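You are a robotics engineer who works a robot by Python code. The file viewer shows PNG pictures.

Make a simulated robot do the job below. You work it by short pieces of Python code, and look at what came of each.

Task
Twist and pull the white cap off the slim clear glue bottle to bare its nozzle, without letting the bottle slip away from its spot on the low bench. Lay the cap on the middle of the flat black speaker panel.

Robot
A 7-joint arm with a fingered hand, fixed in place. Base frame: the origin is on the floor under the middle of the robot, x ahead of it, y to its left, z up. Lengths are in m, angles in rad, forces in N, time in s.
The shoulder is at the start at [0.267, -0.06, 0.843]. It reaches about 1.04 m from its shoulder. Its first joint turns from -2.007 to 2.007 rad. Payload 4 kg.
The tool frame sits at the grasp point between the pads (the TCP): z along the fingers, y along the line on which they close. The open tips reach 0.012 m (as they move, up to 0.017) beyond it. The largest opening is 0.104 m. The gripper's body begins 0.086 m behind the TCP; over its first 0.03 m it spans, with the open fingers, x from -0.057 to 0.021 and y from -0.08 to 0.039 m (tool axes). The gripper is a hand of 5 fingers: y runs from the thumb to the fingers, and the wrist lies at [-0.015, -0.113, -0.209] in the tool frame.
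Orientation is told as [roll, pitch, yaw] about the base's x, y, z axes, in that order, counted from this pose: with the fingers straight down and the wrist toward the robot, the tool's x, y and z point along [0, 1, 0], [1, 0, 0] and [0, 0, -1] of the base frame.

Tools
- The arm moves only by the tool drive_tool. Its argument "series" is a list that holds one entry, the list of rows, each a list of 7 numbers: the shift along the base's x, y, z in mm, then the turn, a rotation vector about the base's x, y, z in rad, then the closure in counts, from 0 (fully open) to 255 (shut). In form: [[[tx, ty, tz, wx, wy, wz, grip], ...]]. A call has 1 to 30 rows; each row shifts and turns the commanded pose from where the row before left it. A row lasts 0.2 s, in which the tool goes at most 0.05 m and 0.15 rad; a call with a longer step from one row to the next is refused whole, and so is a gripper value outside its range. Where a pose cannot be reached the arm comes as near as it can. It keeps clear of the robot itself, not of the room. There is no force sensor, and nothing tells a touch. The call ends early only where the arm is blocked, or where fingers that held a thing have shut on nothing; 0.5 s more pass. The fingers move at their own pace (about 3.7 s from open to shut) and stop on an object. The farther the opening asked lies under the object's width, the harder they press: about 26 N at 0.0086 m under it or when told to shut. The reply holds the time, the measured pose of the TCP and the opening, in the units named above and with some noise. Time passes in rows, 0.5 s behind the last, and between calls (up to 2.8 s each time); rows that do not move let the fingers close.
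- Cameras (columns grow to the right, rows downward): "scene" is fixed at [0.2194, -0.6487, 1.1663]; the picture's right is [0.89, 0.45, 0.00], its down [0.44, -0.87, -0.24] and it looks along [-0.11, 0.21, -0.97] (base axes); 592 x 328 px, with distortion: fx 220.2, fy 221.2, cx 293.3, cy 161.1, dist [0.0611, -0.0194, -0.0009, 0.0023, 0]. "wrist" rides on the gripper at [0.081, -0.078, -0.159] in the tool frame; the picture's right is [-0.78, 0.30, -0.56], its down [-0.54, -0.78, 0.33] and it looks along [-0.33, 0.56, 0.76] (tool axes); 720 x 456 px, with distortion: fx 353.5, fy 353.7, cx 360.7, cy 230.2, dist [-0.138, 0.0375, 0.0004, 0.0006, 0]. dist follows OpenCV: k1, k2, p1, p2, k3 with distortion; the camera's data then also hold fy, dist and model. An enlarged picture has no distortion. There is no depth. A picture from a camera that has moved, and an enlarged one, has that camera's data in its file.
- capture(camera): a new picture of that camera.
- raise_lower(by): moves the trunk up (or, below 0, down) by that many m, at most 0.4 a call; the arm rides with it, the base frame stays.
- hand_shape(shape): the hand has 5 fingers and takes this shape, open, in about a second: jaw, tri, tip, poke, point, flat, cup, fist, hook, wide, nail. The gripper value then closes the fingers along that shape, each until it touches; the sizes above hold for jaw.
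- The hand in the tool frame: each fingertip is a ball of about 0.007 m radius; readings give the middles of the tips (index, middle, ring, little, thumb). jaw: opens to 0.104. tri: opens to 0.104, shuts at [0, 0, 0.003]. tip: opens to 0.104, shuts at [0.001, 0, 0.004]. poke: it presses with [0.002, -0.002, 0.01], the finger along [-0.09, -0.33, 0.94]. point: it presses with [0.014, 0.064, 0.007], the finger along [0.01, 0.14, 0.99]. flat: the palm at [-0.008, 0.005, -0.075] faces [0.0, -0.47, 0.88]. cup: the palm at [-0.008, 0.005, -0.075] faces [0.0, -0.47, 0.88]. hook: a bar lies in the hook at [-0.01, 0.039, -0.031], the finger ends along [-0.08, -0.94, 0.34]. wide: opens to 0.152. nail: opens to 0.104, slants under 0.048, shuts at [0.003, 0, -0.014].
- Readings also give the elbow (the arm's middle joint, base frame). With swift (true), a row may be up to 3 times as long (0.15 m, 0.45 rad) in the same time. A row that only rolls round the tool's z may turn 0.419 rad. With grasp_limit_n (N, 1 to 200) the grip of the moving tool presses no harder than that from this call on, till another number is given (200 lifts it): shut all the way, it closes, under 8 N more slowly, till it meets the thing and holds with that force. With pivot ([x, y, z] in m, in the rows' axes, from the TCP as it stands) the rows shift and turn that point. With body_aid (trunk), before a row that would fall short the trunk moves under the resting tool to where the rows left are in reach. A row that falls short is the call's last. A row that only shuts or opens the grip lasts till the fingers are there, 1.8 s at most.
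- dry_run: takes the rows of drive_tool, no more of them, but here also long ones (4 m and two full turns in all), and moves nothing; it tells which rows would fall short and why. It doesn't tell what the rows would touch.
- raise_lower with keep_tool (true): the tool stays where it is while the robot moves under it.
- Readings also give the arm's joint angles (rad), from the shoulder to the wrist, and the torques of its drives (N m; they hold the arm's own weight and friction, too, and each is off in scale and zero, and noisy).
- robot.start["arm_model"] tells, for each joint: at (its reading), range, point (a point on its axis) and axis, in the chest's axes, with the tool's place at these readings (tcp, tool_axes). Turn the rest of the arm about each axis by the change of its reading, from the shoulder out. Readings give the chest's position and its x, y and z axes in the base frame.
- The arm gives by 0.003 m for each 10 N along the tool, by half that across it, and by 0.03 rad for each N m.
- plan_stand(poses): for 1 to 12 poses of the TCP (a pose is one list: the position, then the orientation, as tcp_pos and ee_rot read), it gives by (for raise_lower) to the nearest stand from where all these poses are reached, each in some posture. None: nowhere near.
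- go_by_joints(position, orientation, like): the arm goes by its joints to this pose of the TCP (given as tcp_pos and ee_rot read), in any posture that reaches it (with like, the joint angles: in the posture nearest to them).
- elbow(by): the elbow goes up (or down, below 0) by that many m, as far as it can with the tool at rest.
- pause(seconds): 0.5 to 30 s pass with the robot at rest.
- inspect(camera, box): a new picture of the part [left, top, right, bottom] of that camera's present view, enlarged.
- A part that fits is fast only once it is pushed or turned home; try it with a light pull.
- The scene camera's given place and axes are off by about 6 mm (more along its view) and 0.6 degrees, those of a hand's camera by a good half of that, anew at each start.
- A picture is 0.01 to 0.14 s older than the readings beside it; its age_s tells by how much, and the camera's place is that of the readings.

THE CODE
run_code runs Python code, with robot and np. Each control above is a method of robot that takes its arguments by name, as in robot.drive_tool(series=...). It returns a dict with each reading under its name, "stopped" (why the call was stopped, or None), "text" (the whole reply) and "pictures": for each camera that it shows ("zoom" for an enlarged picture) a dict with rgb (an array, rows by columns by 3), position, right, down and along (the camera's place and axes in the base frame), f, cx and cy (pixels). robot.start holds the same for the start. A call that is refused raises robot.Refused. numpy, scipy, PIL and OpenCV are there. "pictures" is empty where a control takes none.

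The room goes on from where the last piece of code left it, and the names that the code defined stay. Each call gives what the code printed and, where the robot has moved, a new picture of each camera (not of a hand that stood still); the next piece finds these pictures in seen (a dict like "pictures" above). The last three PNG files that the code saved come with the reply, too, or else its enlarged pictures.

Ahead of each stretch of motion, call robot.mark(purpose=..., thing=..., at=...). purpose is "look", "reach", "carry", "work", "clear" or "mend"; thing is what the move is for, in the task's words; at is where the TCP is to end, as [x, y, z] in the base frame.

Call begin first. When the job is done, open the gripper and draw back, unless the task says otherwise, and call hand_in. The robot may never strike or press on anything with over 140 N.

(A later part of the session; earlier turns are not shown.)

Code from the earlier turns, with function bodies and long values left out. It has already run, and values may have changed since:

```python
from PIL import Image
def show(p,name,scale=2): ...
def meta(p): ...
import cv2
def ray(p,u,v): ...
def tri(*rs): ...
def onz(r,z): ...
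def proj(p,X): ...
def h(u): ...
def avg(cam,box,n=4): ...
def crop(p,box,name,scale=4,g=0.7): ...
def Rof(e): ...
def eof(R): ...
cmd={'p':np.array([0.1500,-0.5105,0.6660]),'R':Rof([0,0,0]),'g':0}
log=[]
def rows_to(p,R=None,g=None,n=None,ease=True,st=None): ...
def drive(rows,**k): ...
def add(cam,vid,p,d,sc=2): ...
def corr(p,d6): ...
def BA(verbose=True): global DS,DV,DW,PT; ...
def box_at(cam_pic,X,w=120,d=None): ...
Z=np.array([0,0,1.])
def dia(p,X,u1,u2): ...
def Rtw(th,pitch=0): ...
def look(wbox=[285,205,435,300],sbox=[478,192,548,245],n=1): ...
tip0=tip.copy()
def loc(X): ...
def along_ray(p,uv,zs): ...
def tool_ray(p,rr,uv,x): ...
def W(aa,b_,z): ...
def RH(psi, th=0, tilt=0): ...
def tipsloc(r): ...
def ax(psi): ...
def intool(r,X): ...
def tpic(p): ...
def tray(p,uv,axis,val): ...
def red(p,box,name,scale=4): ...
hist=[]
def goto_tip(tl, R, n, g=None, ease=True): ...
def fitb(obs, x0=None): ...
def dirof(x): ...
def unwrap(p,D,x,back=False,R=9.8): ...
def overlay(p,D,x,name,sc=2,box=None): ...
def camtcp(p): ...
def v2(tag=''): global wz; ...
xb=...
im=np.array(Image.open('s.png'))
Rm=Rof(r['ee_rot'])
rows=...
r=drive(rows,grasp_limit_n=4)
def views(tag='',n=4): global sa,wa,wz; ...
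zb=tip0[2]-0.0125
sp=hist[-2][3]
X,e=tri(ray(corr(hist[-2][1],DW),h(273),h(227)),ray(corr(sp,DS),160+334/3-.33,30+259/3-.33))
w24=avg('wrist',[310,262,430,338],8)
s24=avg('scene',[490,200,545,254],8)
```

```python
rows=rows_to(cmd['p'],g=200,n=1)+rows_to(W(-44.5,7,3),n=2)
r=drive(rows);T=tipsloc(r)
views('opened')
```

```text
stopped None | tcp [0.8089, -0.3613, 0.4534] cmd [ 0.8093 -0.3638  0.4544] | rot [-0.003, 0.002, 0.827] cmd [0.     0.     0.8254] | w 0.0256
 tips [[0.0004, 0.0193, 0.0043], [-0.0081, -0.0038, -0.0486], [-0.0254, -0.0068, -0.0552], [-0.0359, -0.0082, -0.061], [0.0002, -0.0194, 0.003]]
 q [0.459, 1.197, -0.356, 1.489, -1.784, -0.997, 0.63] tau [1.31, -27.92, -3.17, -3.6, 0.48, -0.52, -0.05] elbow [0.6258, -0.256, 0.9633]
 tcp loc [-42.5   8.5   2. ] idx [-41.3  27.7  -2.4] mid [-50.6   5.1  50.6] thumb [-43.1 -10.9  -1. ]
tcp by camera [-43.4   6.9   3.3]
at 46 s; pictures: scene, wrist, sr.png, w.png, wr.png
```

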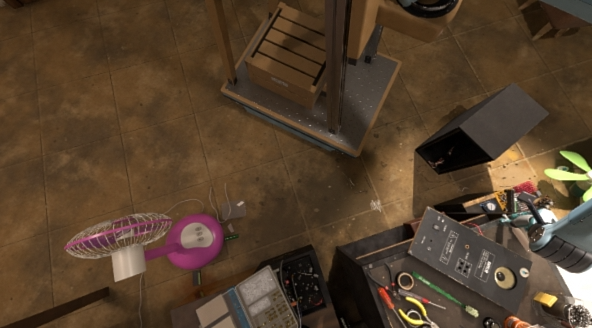

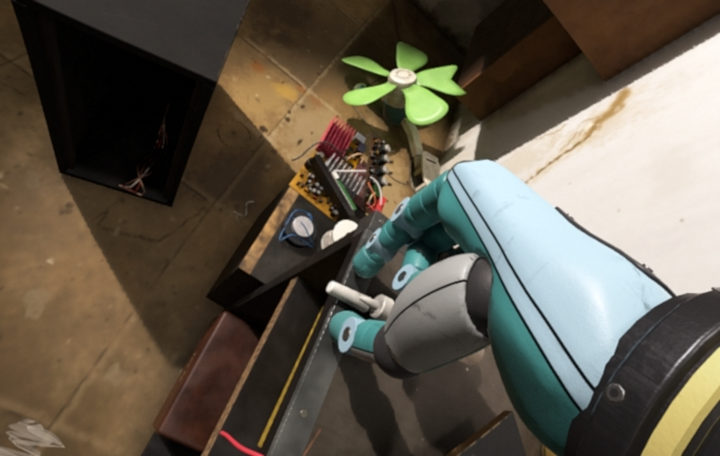

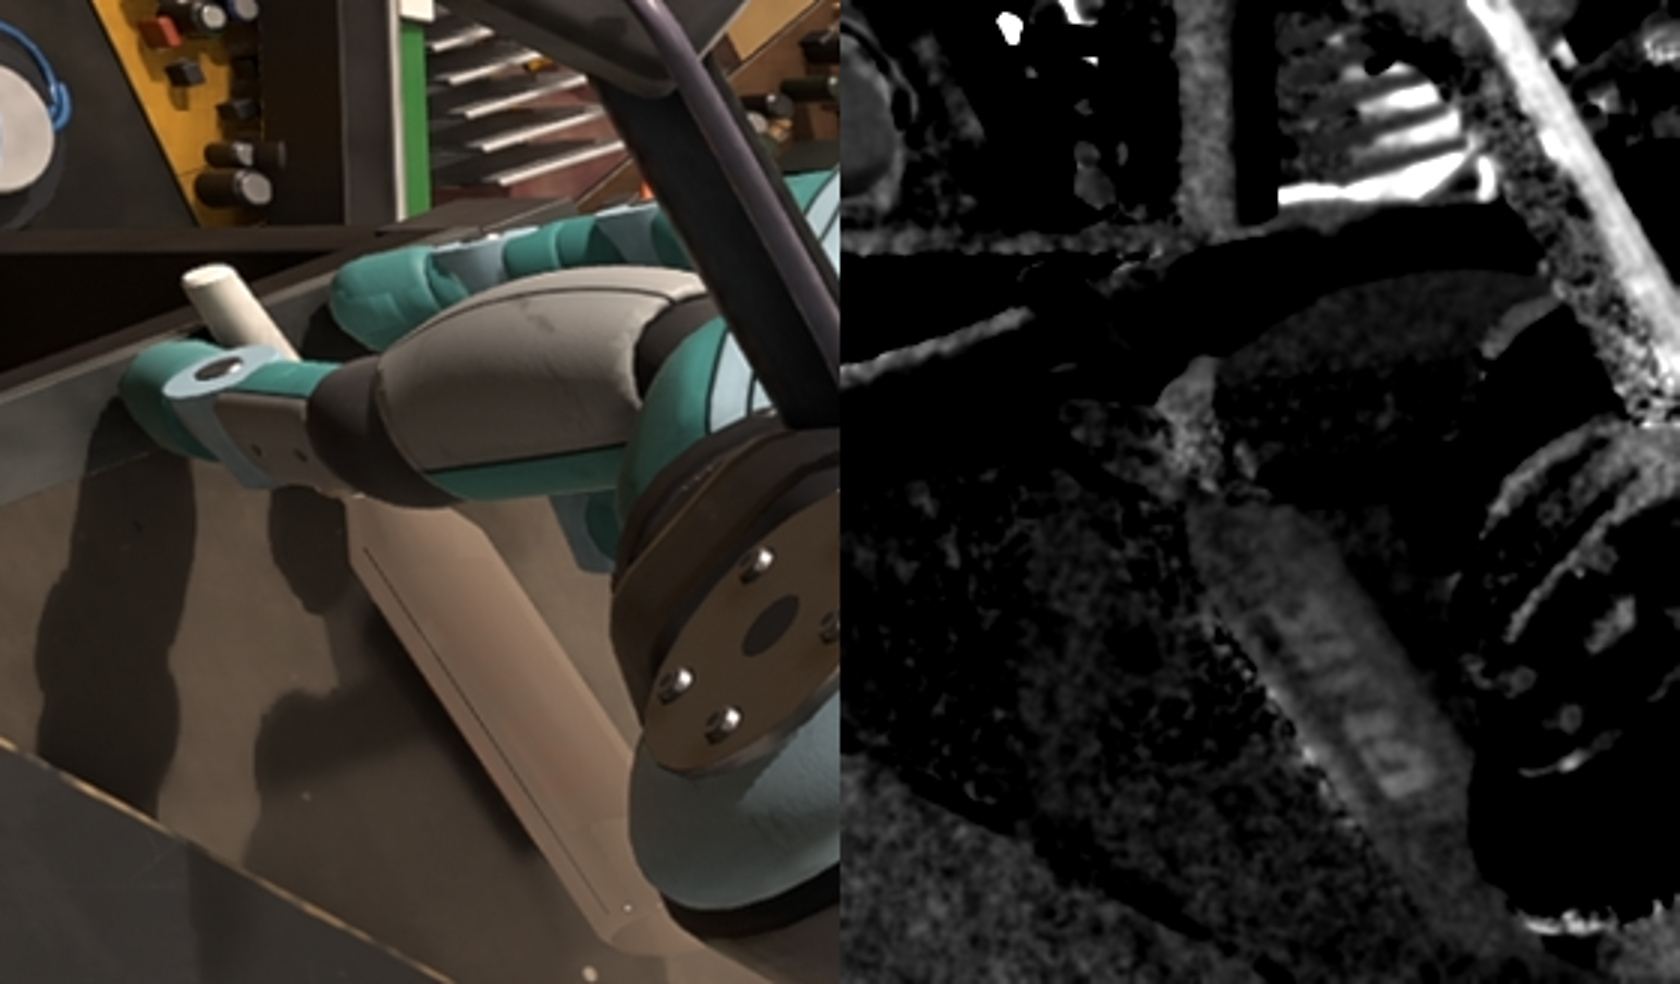

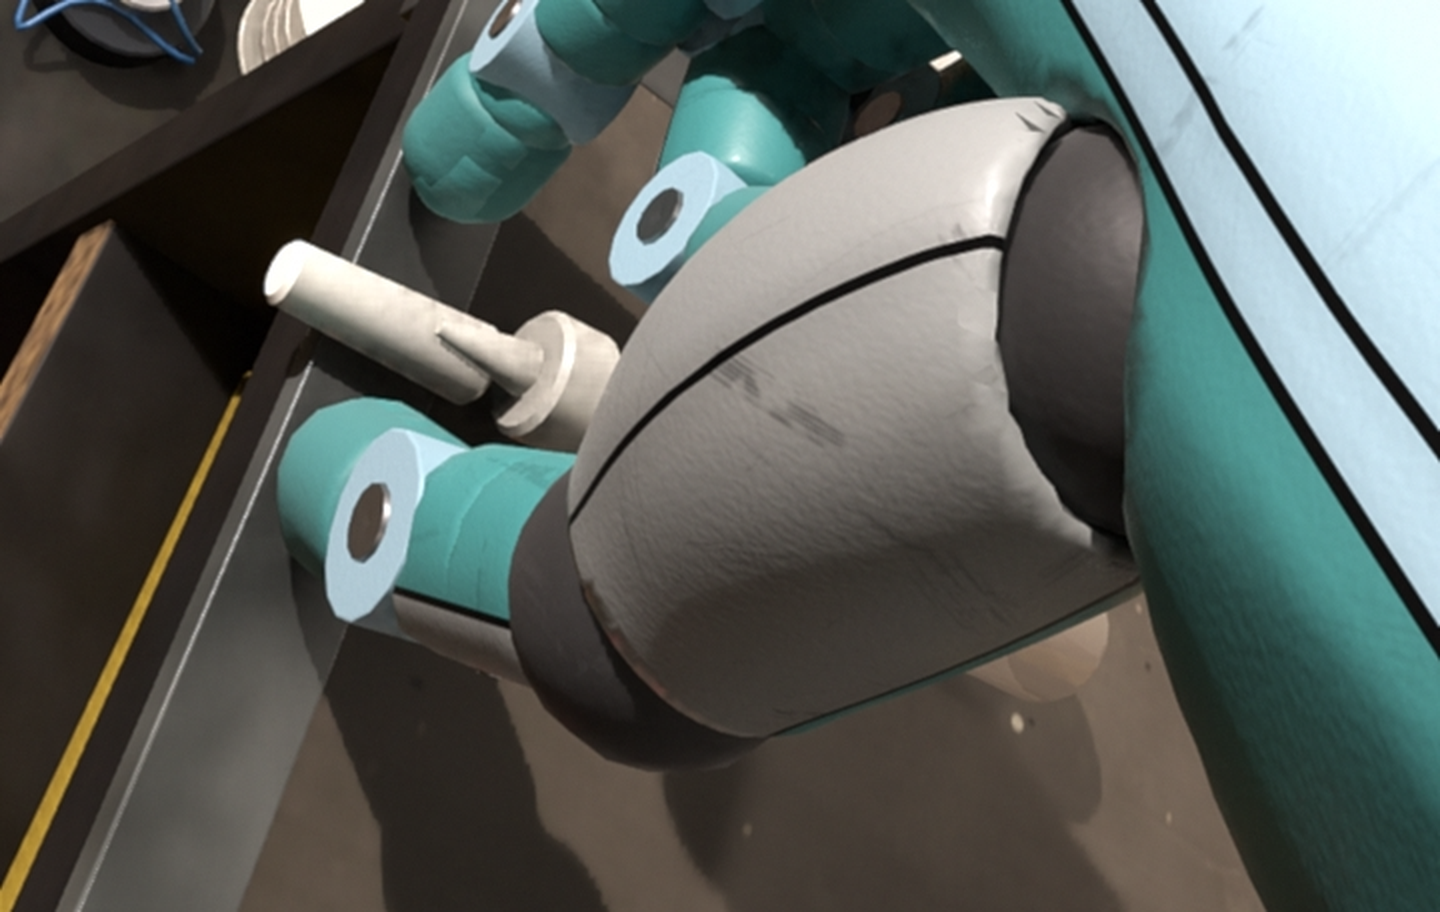

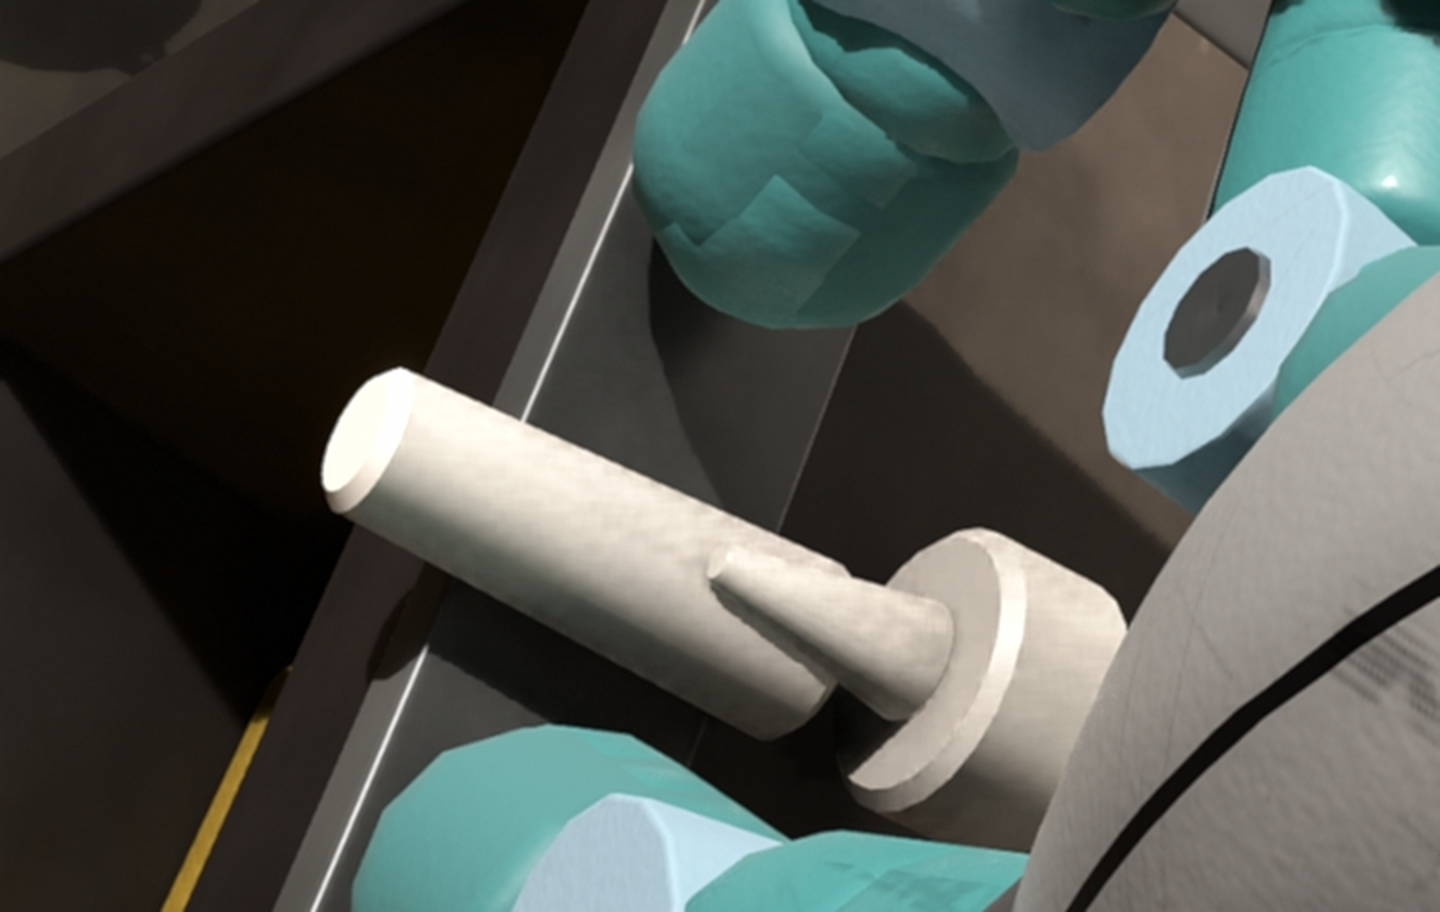

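```python
ct=loc(onz(ray(corr(wz,DW),h(358),h(434)),tip0[2]-0.0082));cb=loc(onz(ray(corr(wz,DW),h(803),h(652)),tip0[2]-0.0078))
print(ct,cb,np.linalg.norm(ct-cb),np.degrees(np.arctan2(*(ct-cb)[[1,0]])))
cm=(ct+cb)/2;print(cm)
psi=np.arctan2(*(ct-cb)[[1,0]])
# present command (-44.5,7,3) gives about (-43.2,7.2,2.9)
tgt=W(cm[0]-0.5-0.7,cm[1]+0.5,-2.6)
robot.mark(purpose='work',thing='white cap',at=[float(x) for x in tgt])
rows=rows_to(tgt,RH(psi,0),g=210,n=3)+rows_to(cmd['p'],n=1)+rows_to(cmd['p'],g=255,n=1)+rows_to(cmd['p'],n=1)
r=drive(rows,grasp_limit_n=5);T=tipsloc(r)
views('cap pinched')
```

```text
[-30.1152   4.8572  -8.2   ] [-55.8024   8.0248  -7.8   ] 25.884861126066493 -7.029864978583018
[-42.9588   6.441   -8.    ]
stopped None | tcp [0.8099, -0.3638, 0.4504] cmd [ 0.809  -0.3636  0.4488] | rot [-0.001, 0.004, 0.906] cmd [0.     0.     0.9081] | w 0.017
 tips [[0.0012, 0.0106, 0.0022], [-0.0087, -0.0039, -0.057], [-0.0248, -0.005, -0.0638], [-0.0372, -0.0064, -0.0692], [0.0005, -0.0096, 0.0006]]
 q [0.457, 1.22, -0.367, 1.443, -1.833, -1.037, 0.618] tau [0.41, -24.94, -2.45, -2.95, 0.3, -0.39, -0.06] elbow [0.6283, -0.2541, 0.9546]
 tcp loc [-45.    7.4  -1. ] idx [-42.5  17.8  -3.3] mid [-54.    4.8  56. ] thumb [-45.6  -2.2  -1.6]
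tcp by camera [-43.8   6.   -1.3]
at 48 s; pictures: scene, wrist, sr.png, w.png, wr.png
```

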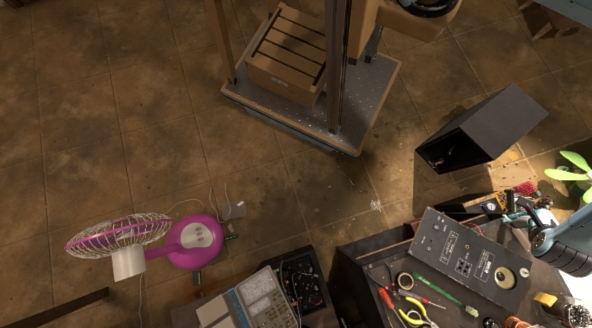

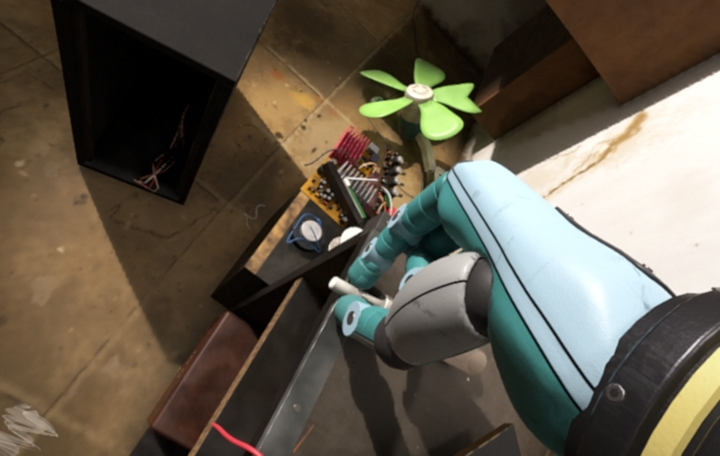

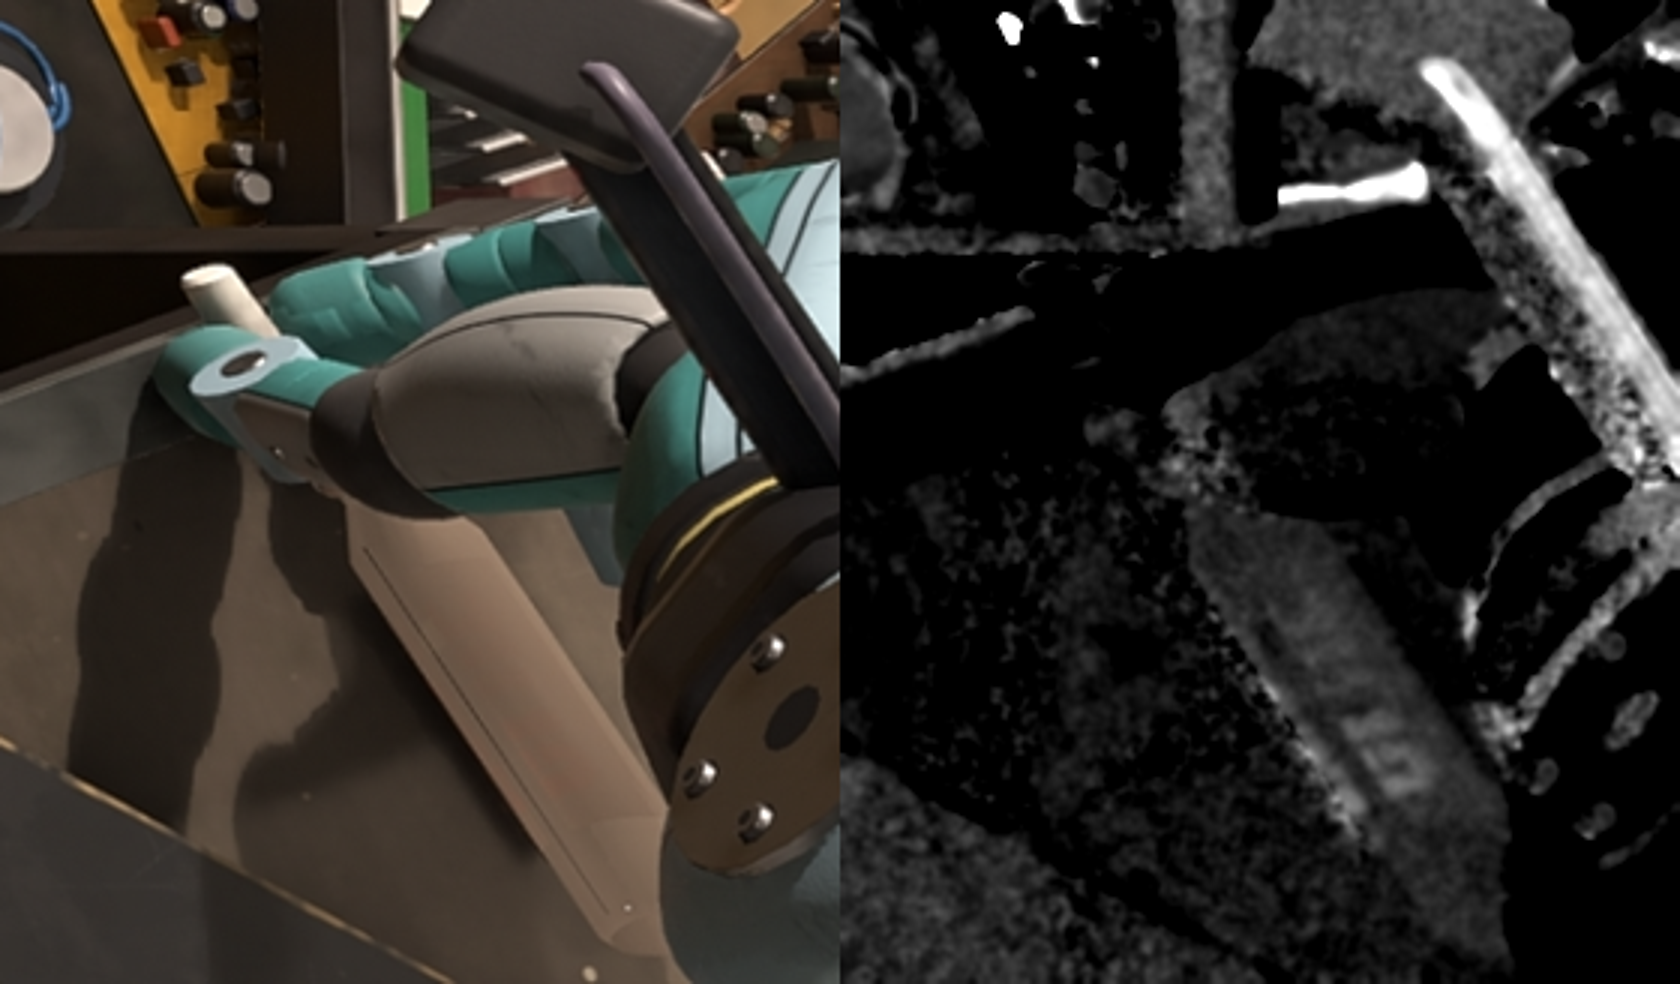

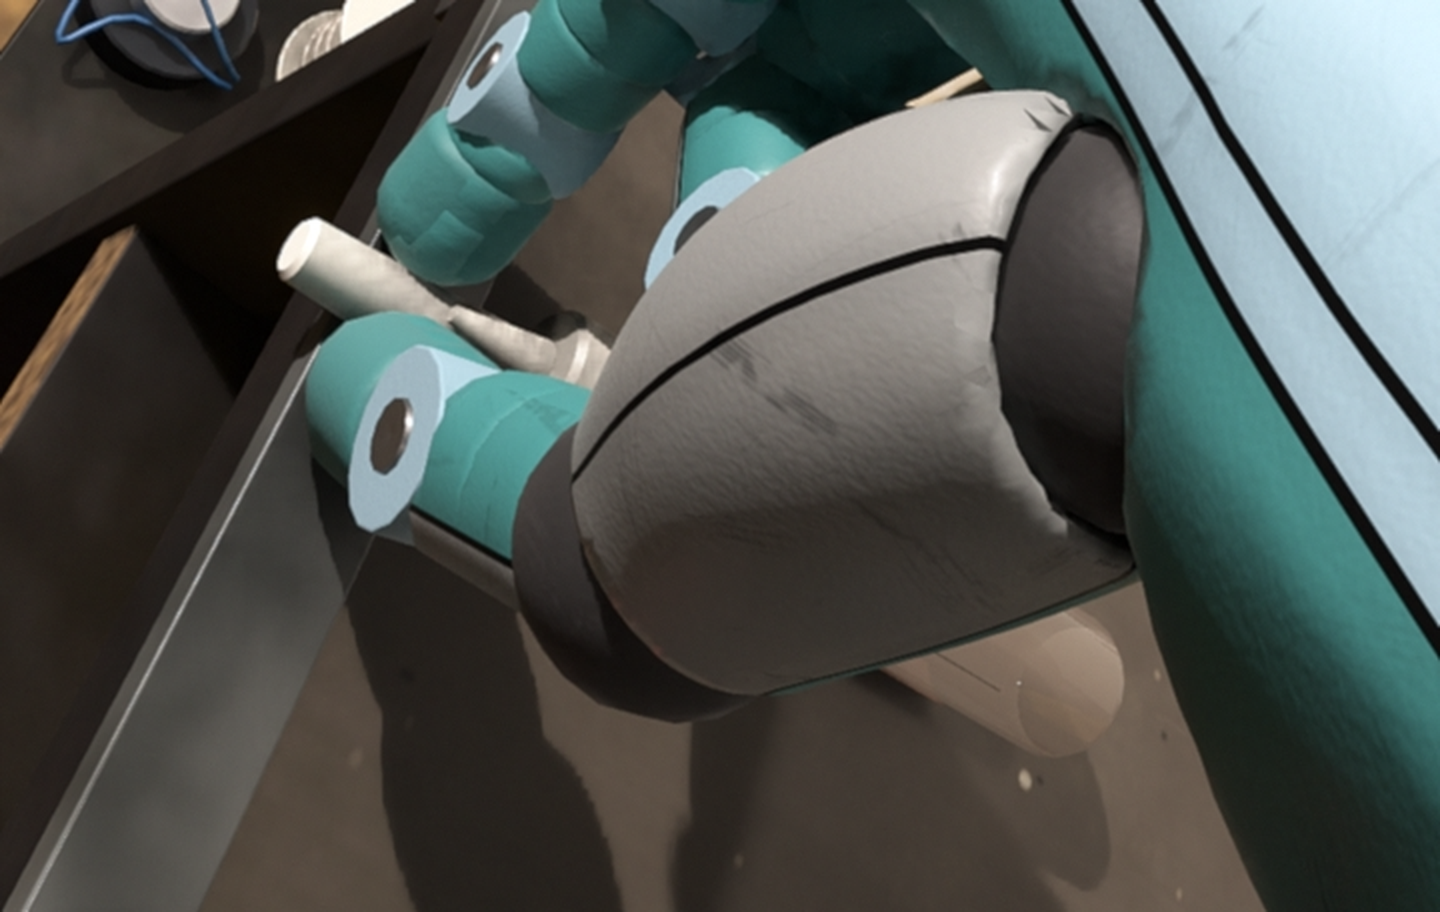

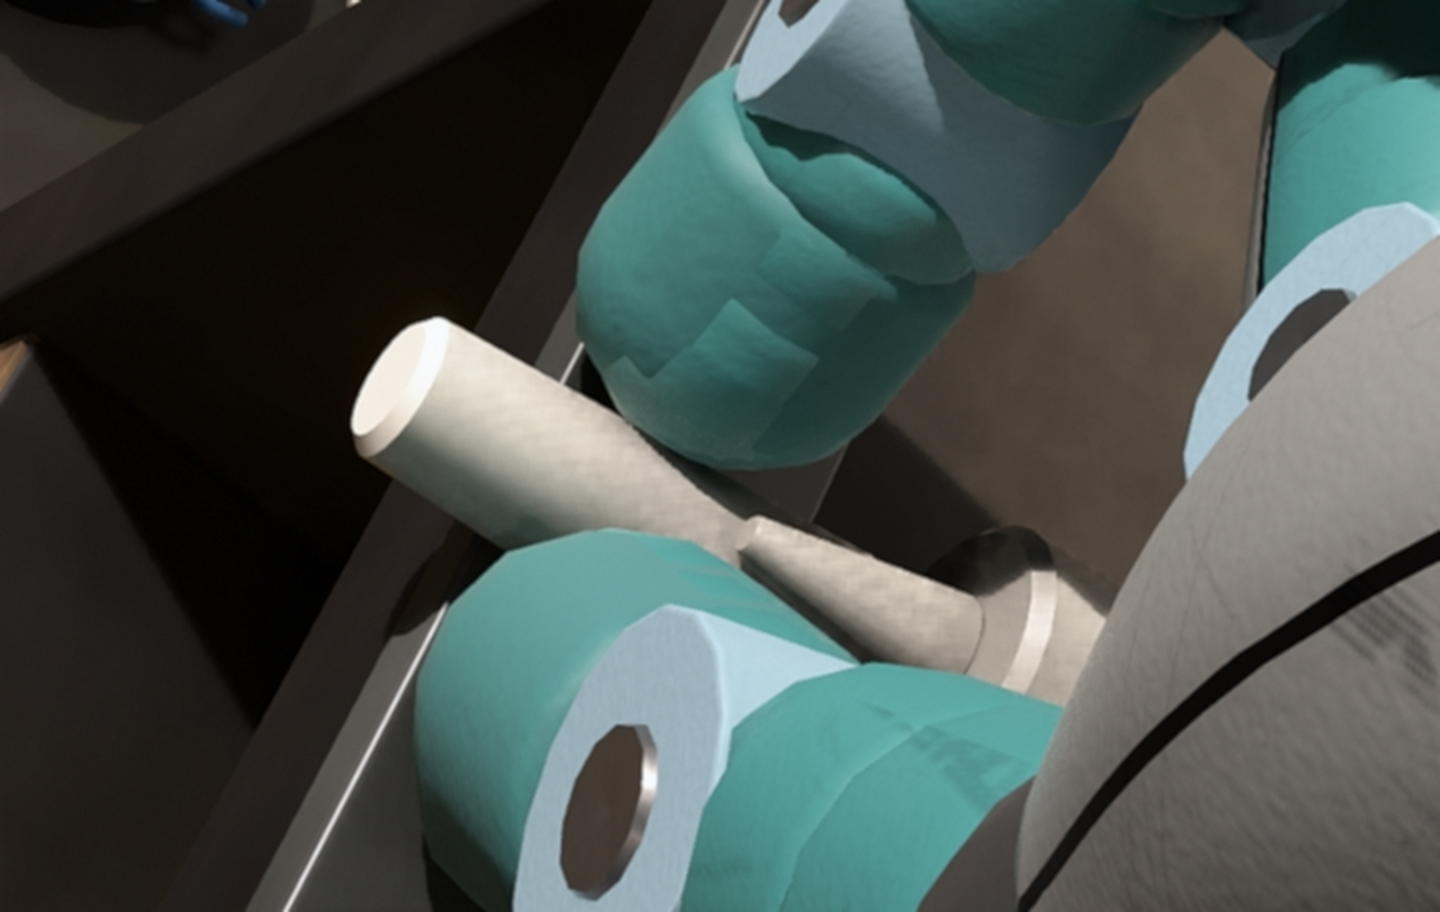

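```python
rows=rows_to(cmd['p']+0.0035*Z,n=4,ease=False)+rows_to(cmd['p'],n=1)
r=drive(rows);T=tipsloc(r)
views('eased')
```

```text
stopped None | tcp [0.8099, -0.3627, 0.4513] cmd [ 0.809  -0.3636  0.4523] | rot [0.0, 0.001, 0.904] cmd [0.     0.     0.9081] | w 0.0125
 tips [[0.0004, 0.0084, 0.0022], [-0.0087, -0.0039, -0.057], [-0.0248, -0.005, -0.0638], [-0.0372, -0.0064, -0.0692], [0.0, -0.0083, 0.0019]]
 q [0.457, 1.218, -0.365, 1.447, -1.833, -1.038, 0.618] tau [0.82, -28.26, -3.0, -3.74, 0.47, -0.55, -0.07] elbow [0.6308, -0.2521, 0.9566]
 tcp loc [-44.2   8.2  -0.1] idx [-42.8  16.5  -2.4] mid [-53.3   5.4  56.9] thumb [-45.2  -0.1  -2. ]
tcp by camera [-43.8   7.5  -0.2]
at 50 s; pictures: scene, wrist, sr.png, w.png, wr.png
```

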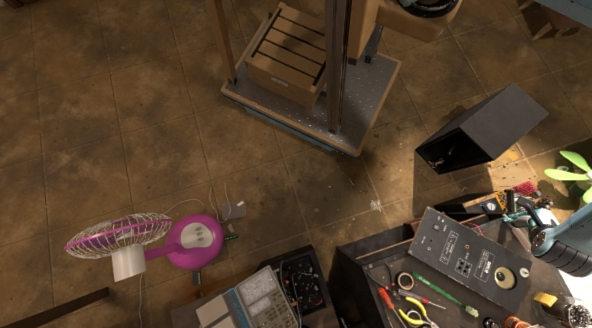

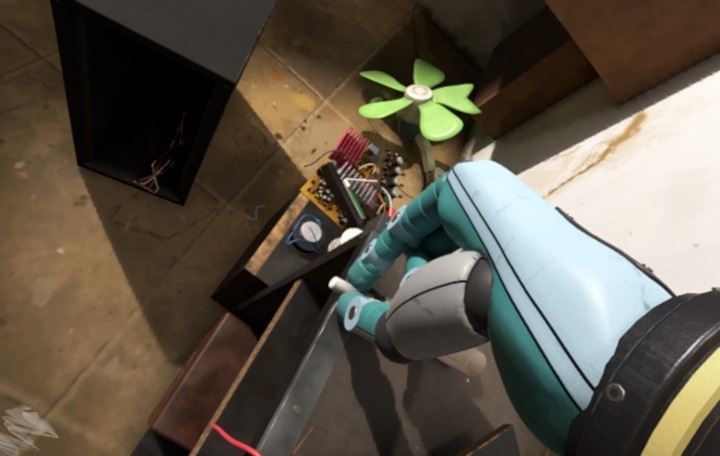

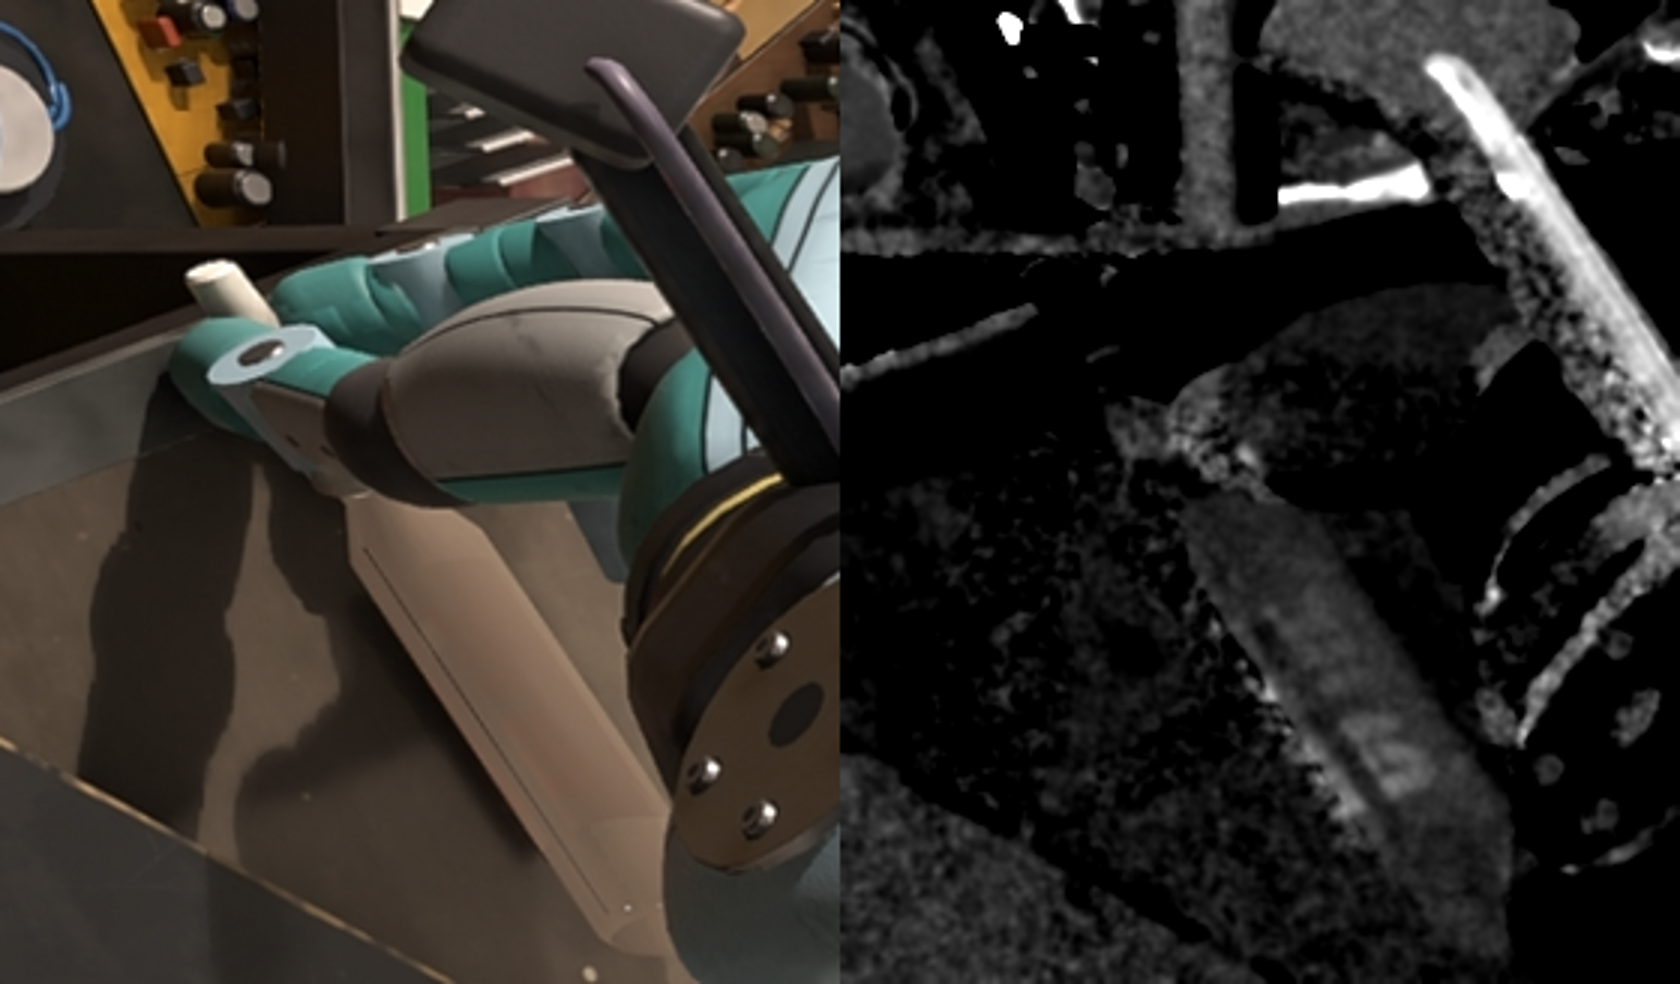

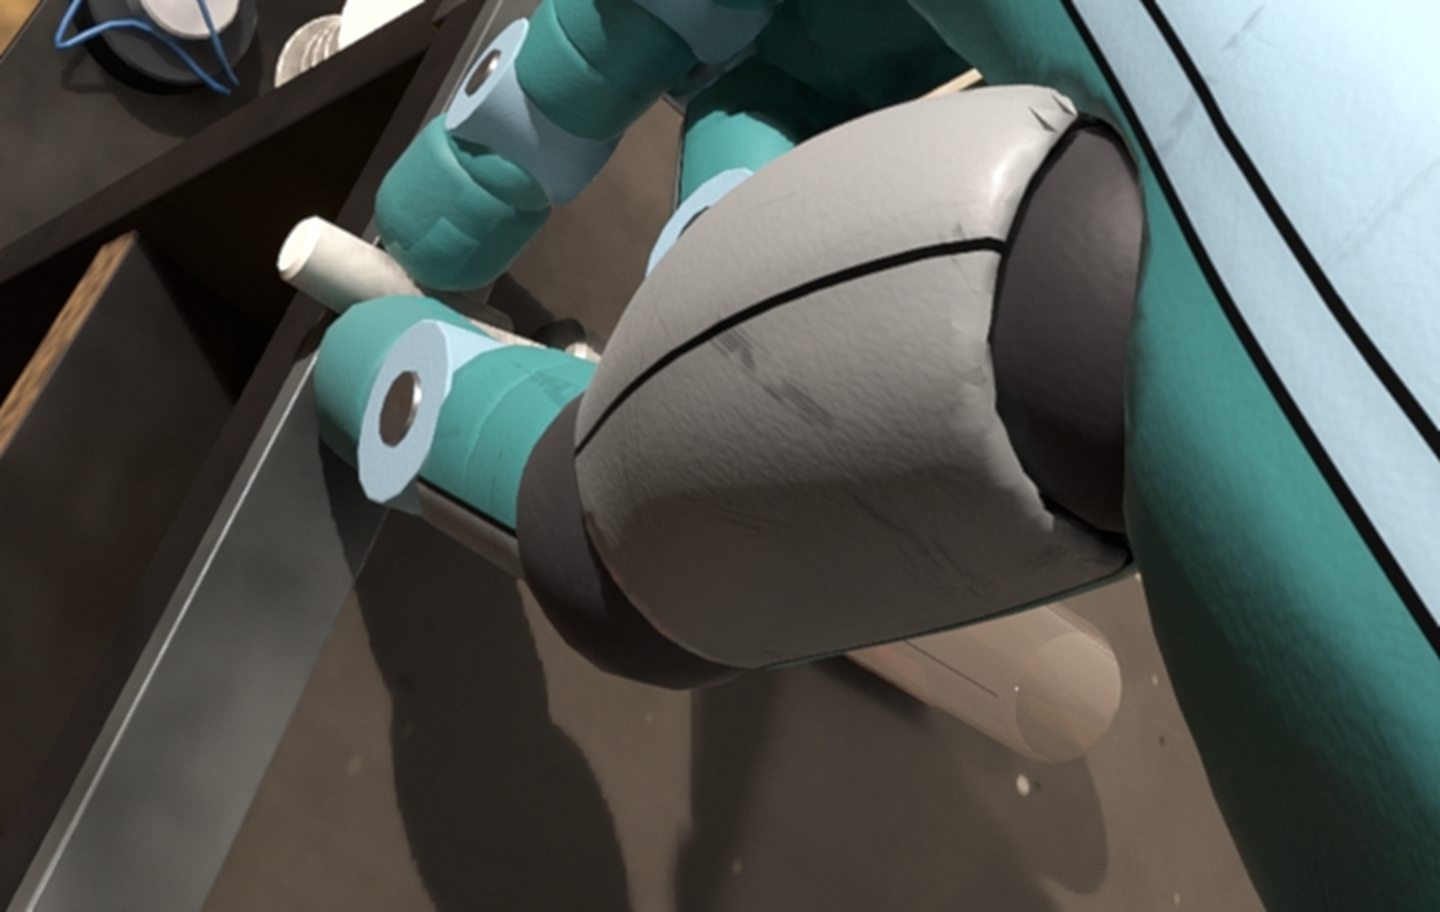

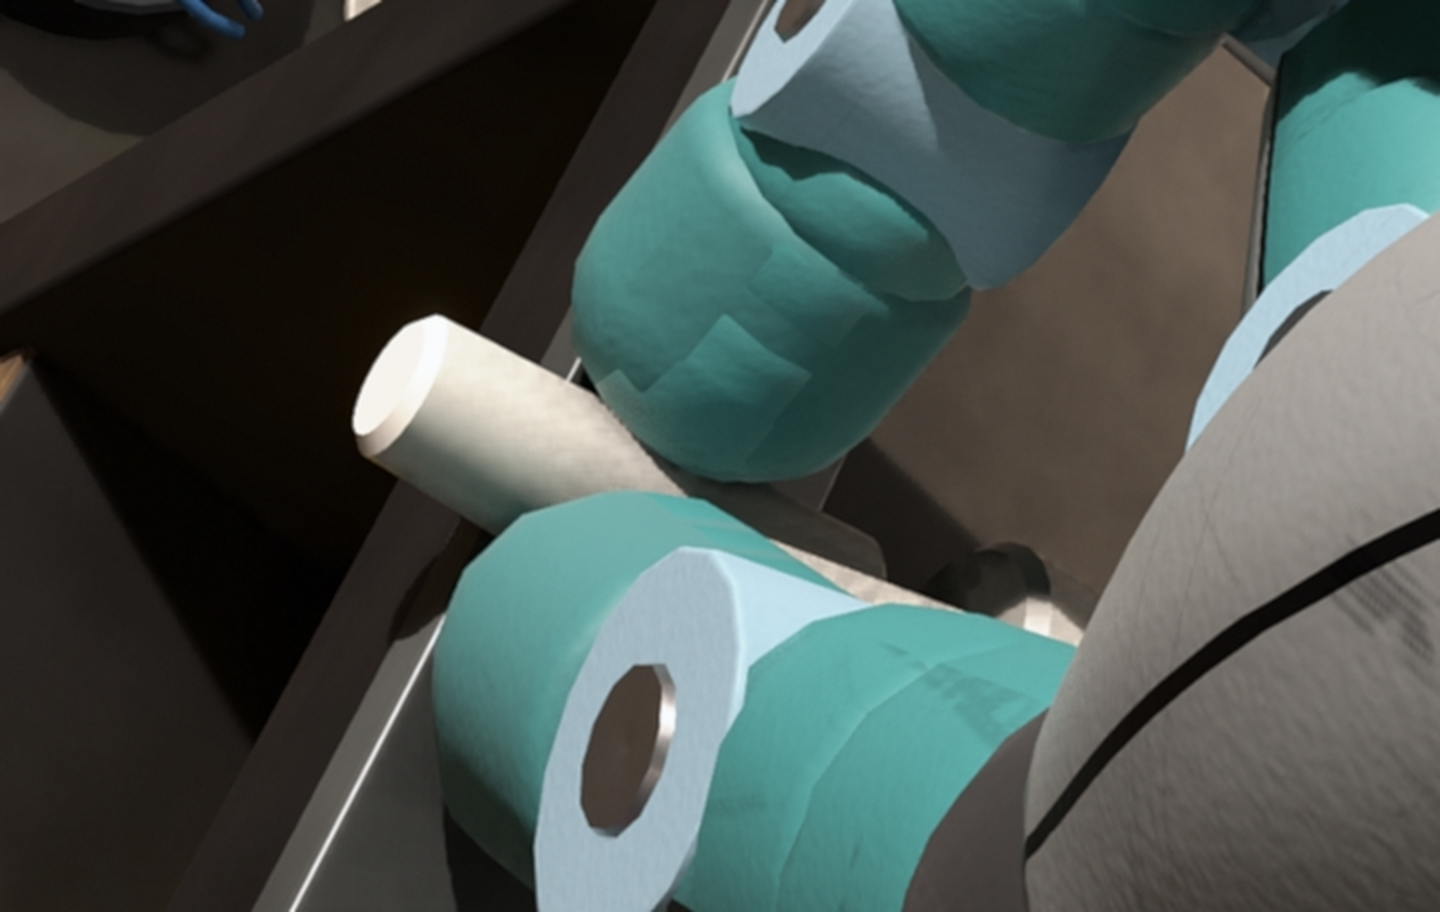

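```python
rows=rows_to(cmd['p']+0.002*Z,n=3,ease=False)+rows_to(cmd['p']+0.004*Z,n=3,ease=False)
r=drive(rows);T=tipsloc(r)
views('lifted')
```

```text
stopped None | tcp [0.8085, -0.3624, 0.4569] cmd [ 0.809  -0.3636  0.4583] | rot [0.0, 0.001, 0.904] cmd [0.     0.     0.9081] | w 0.0109
 tips [[0.0004, 0.0084, 0.0022], [-0.0087, -0.0039, -0.057], [-0.0248, -0.005, -0.0638], [-0.0372, -0.0064, -0.0692], [0.0013, -0.0077, 0.0023]]
 q [0.454, 1.204, -0.368, 1.459, -1.834, -1.04, 0.62] tau [0.69, -28.14, -3.36, -4.39, 0.36, -0.7, 0.03] elbow [0.6274, -0.2514, 0.9614]
 tcp loc [-43.    7.4   5.5] idx [-41.6  15.7   3.2] mid [-52.1   4.6  62.5] thumb [-42.6  -0.4   3.2]
tcp by camera [-42.2   6.    7. ]
at 51 s; pictures: scene, wrist, sr.png, w.png, wr.png
```

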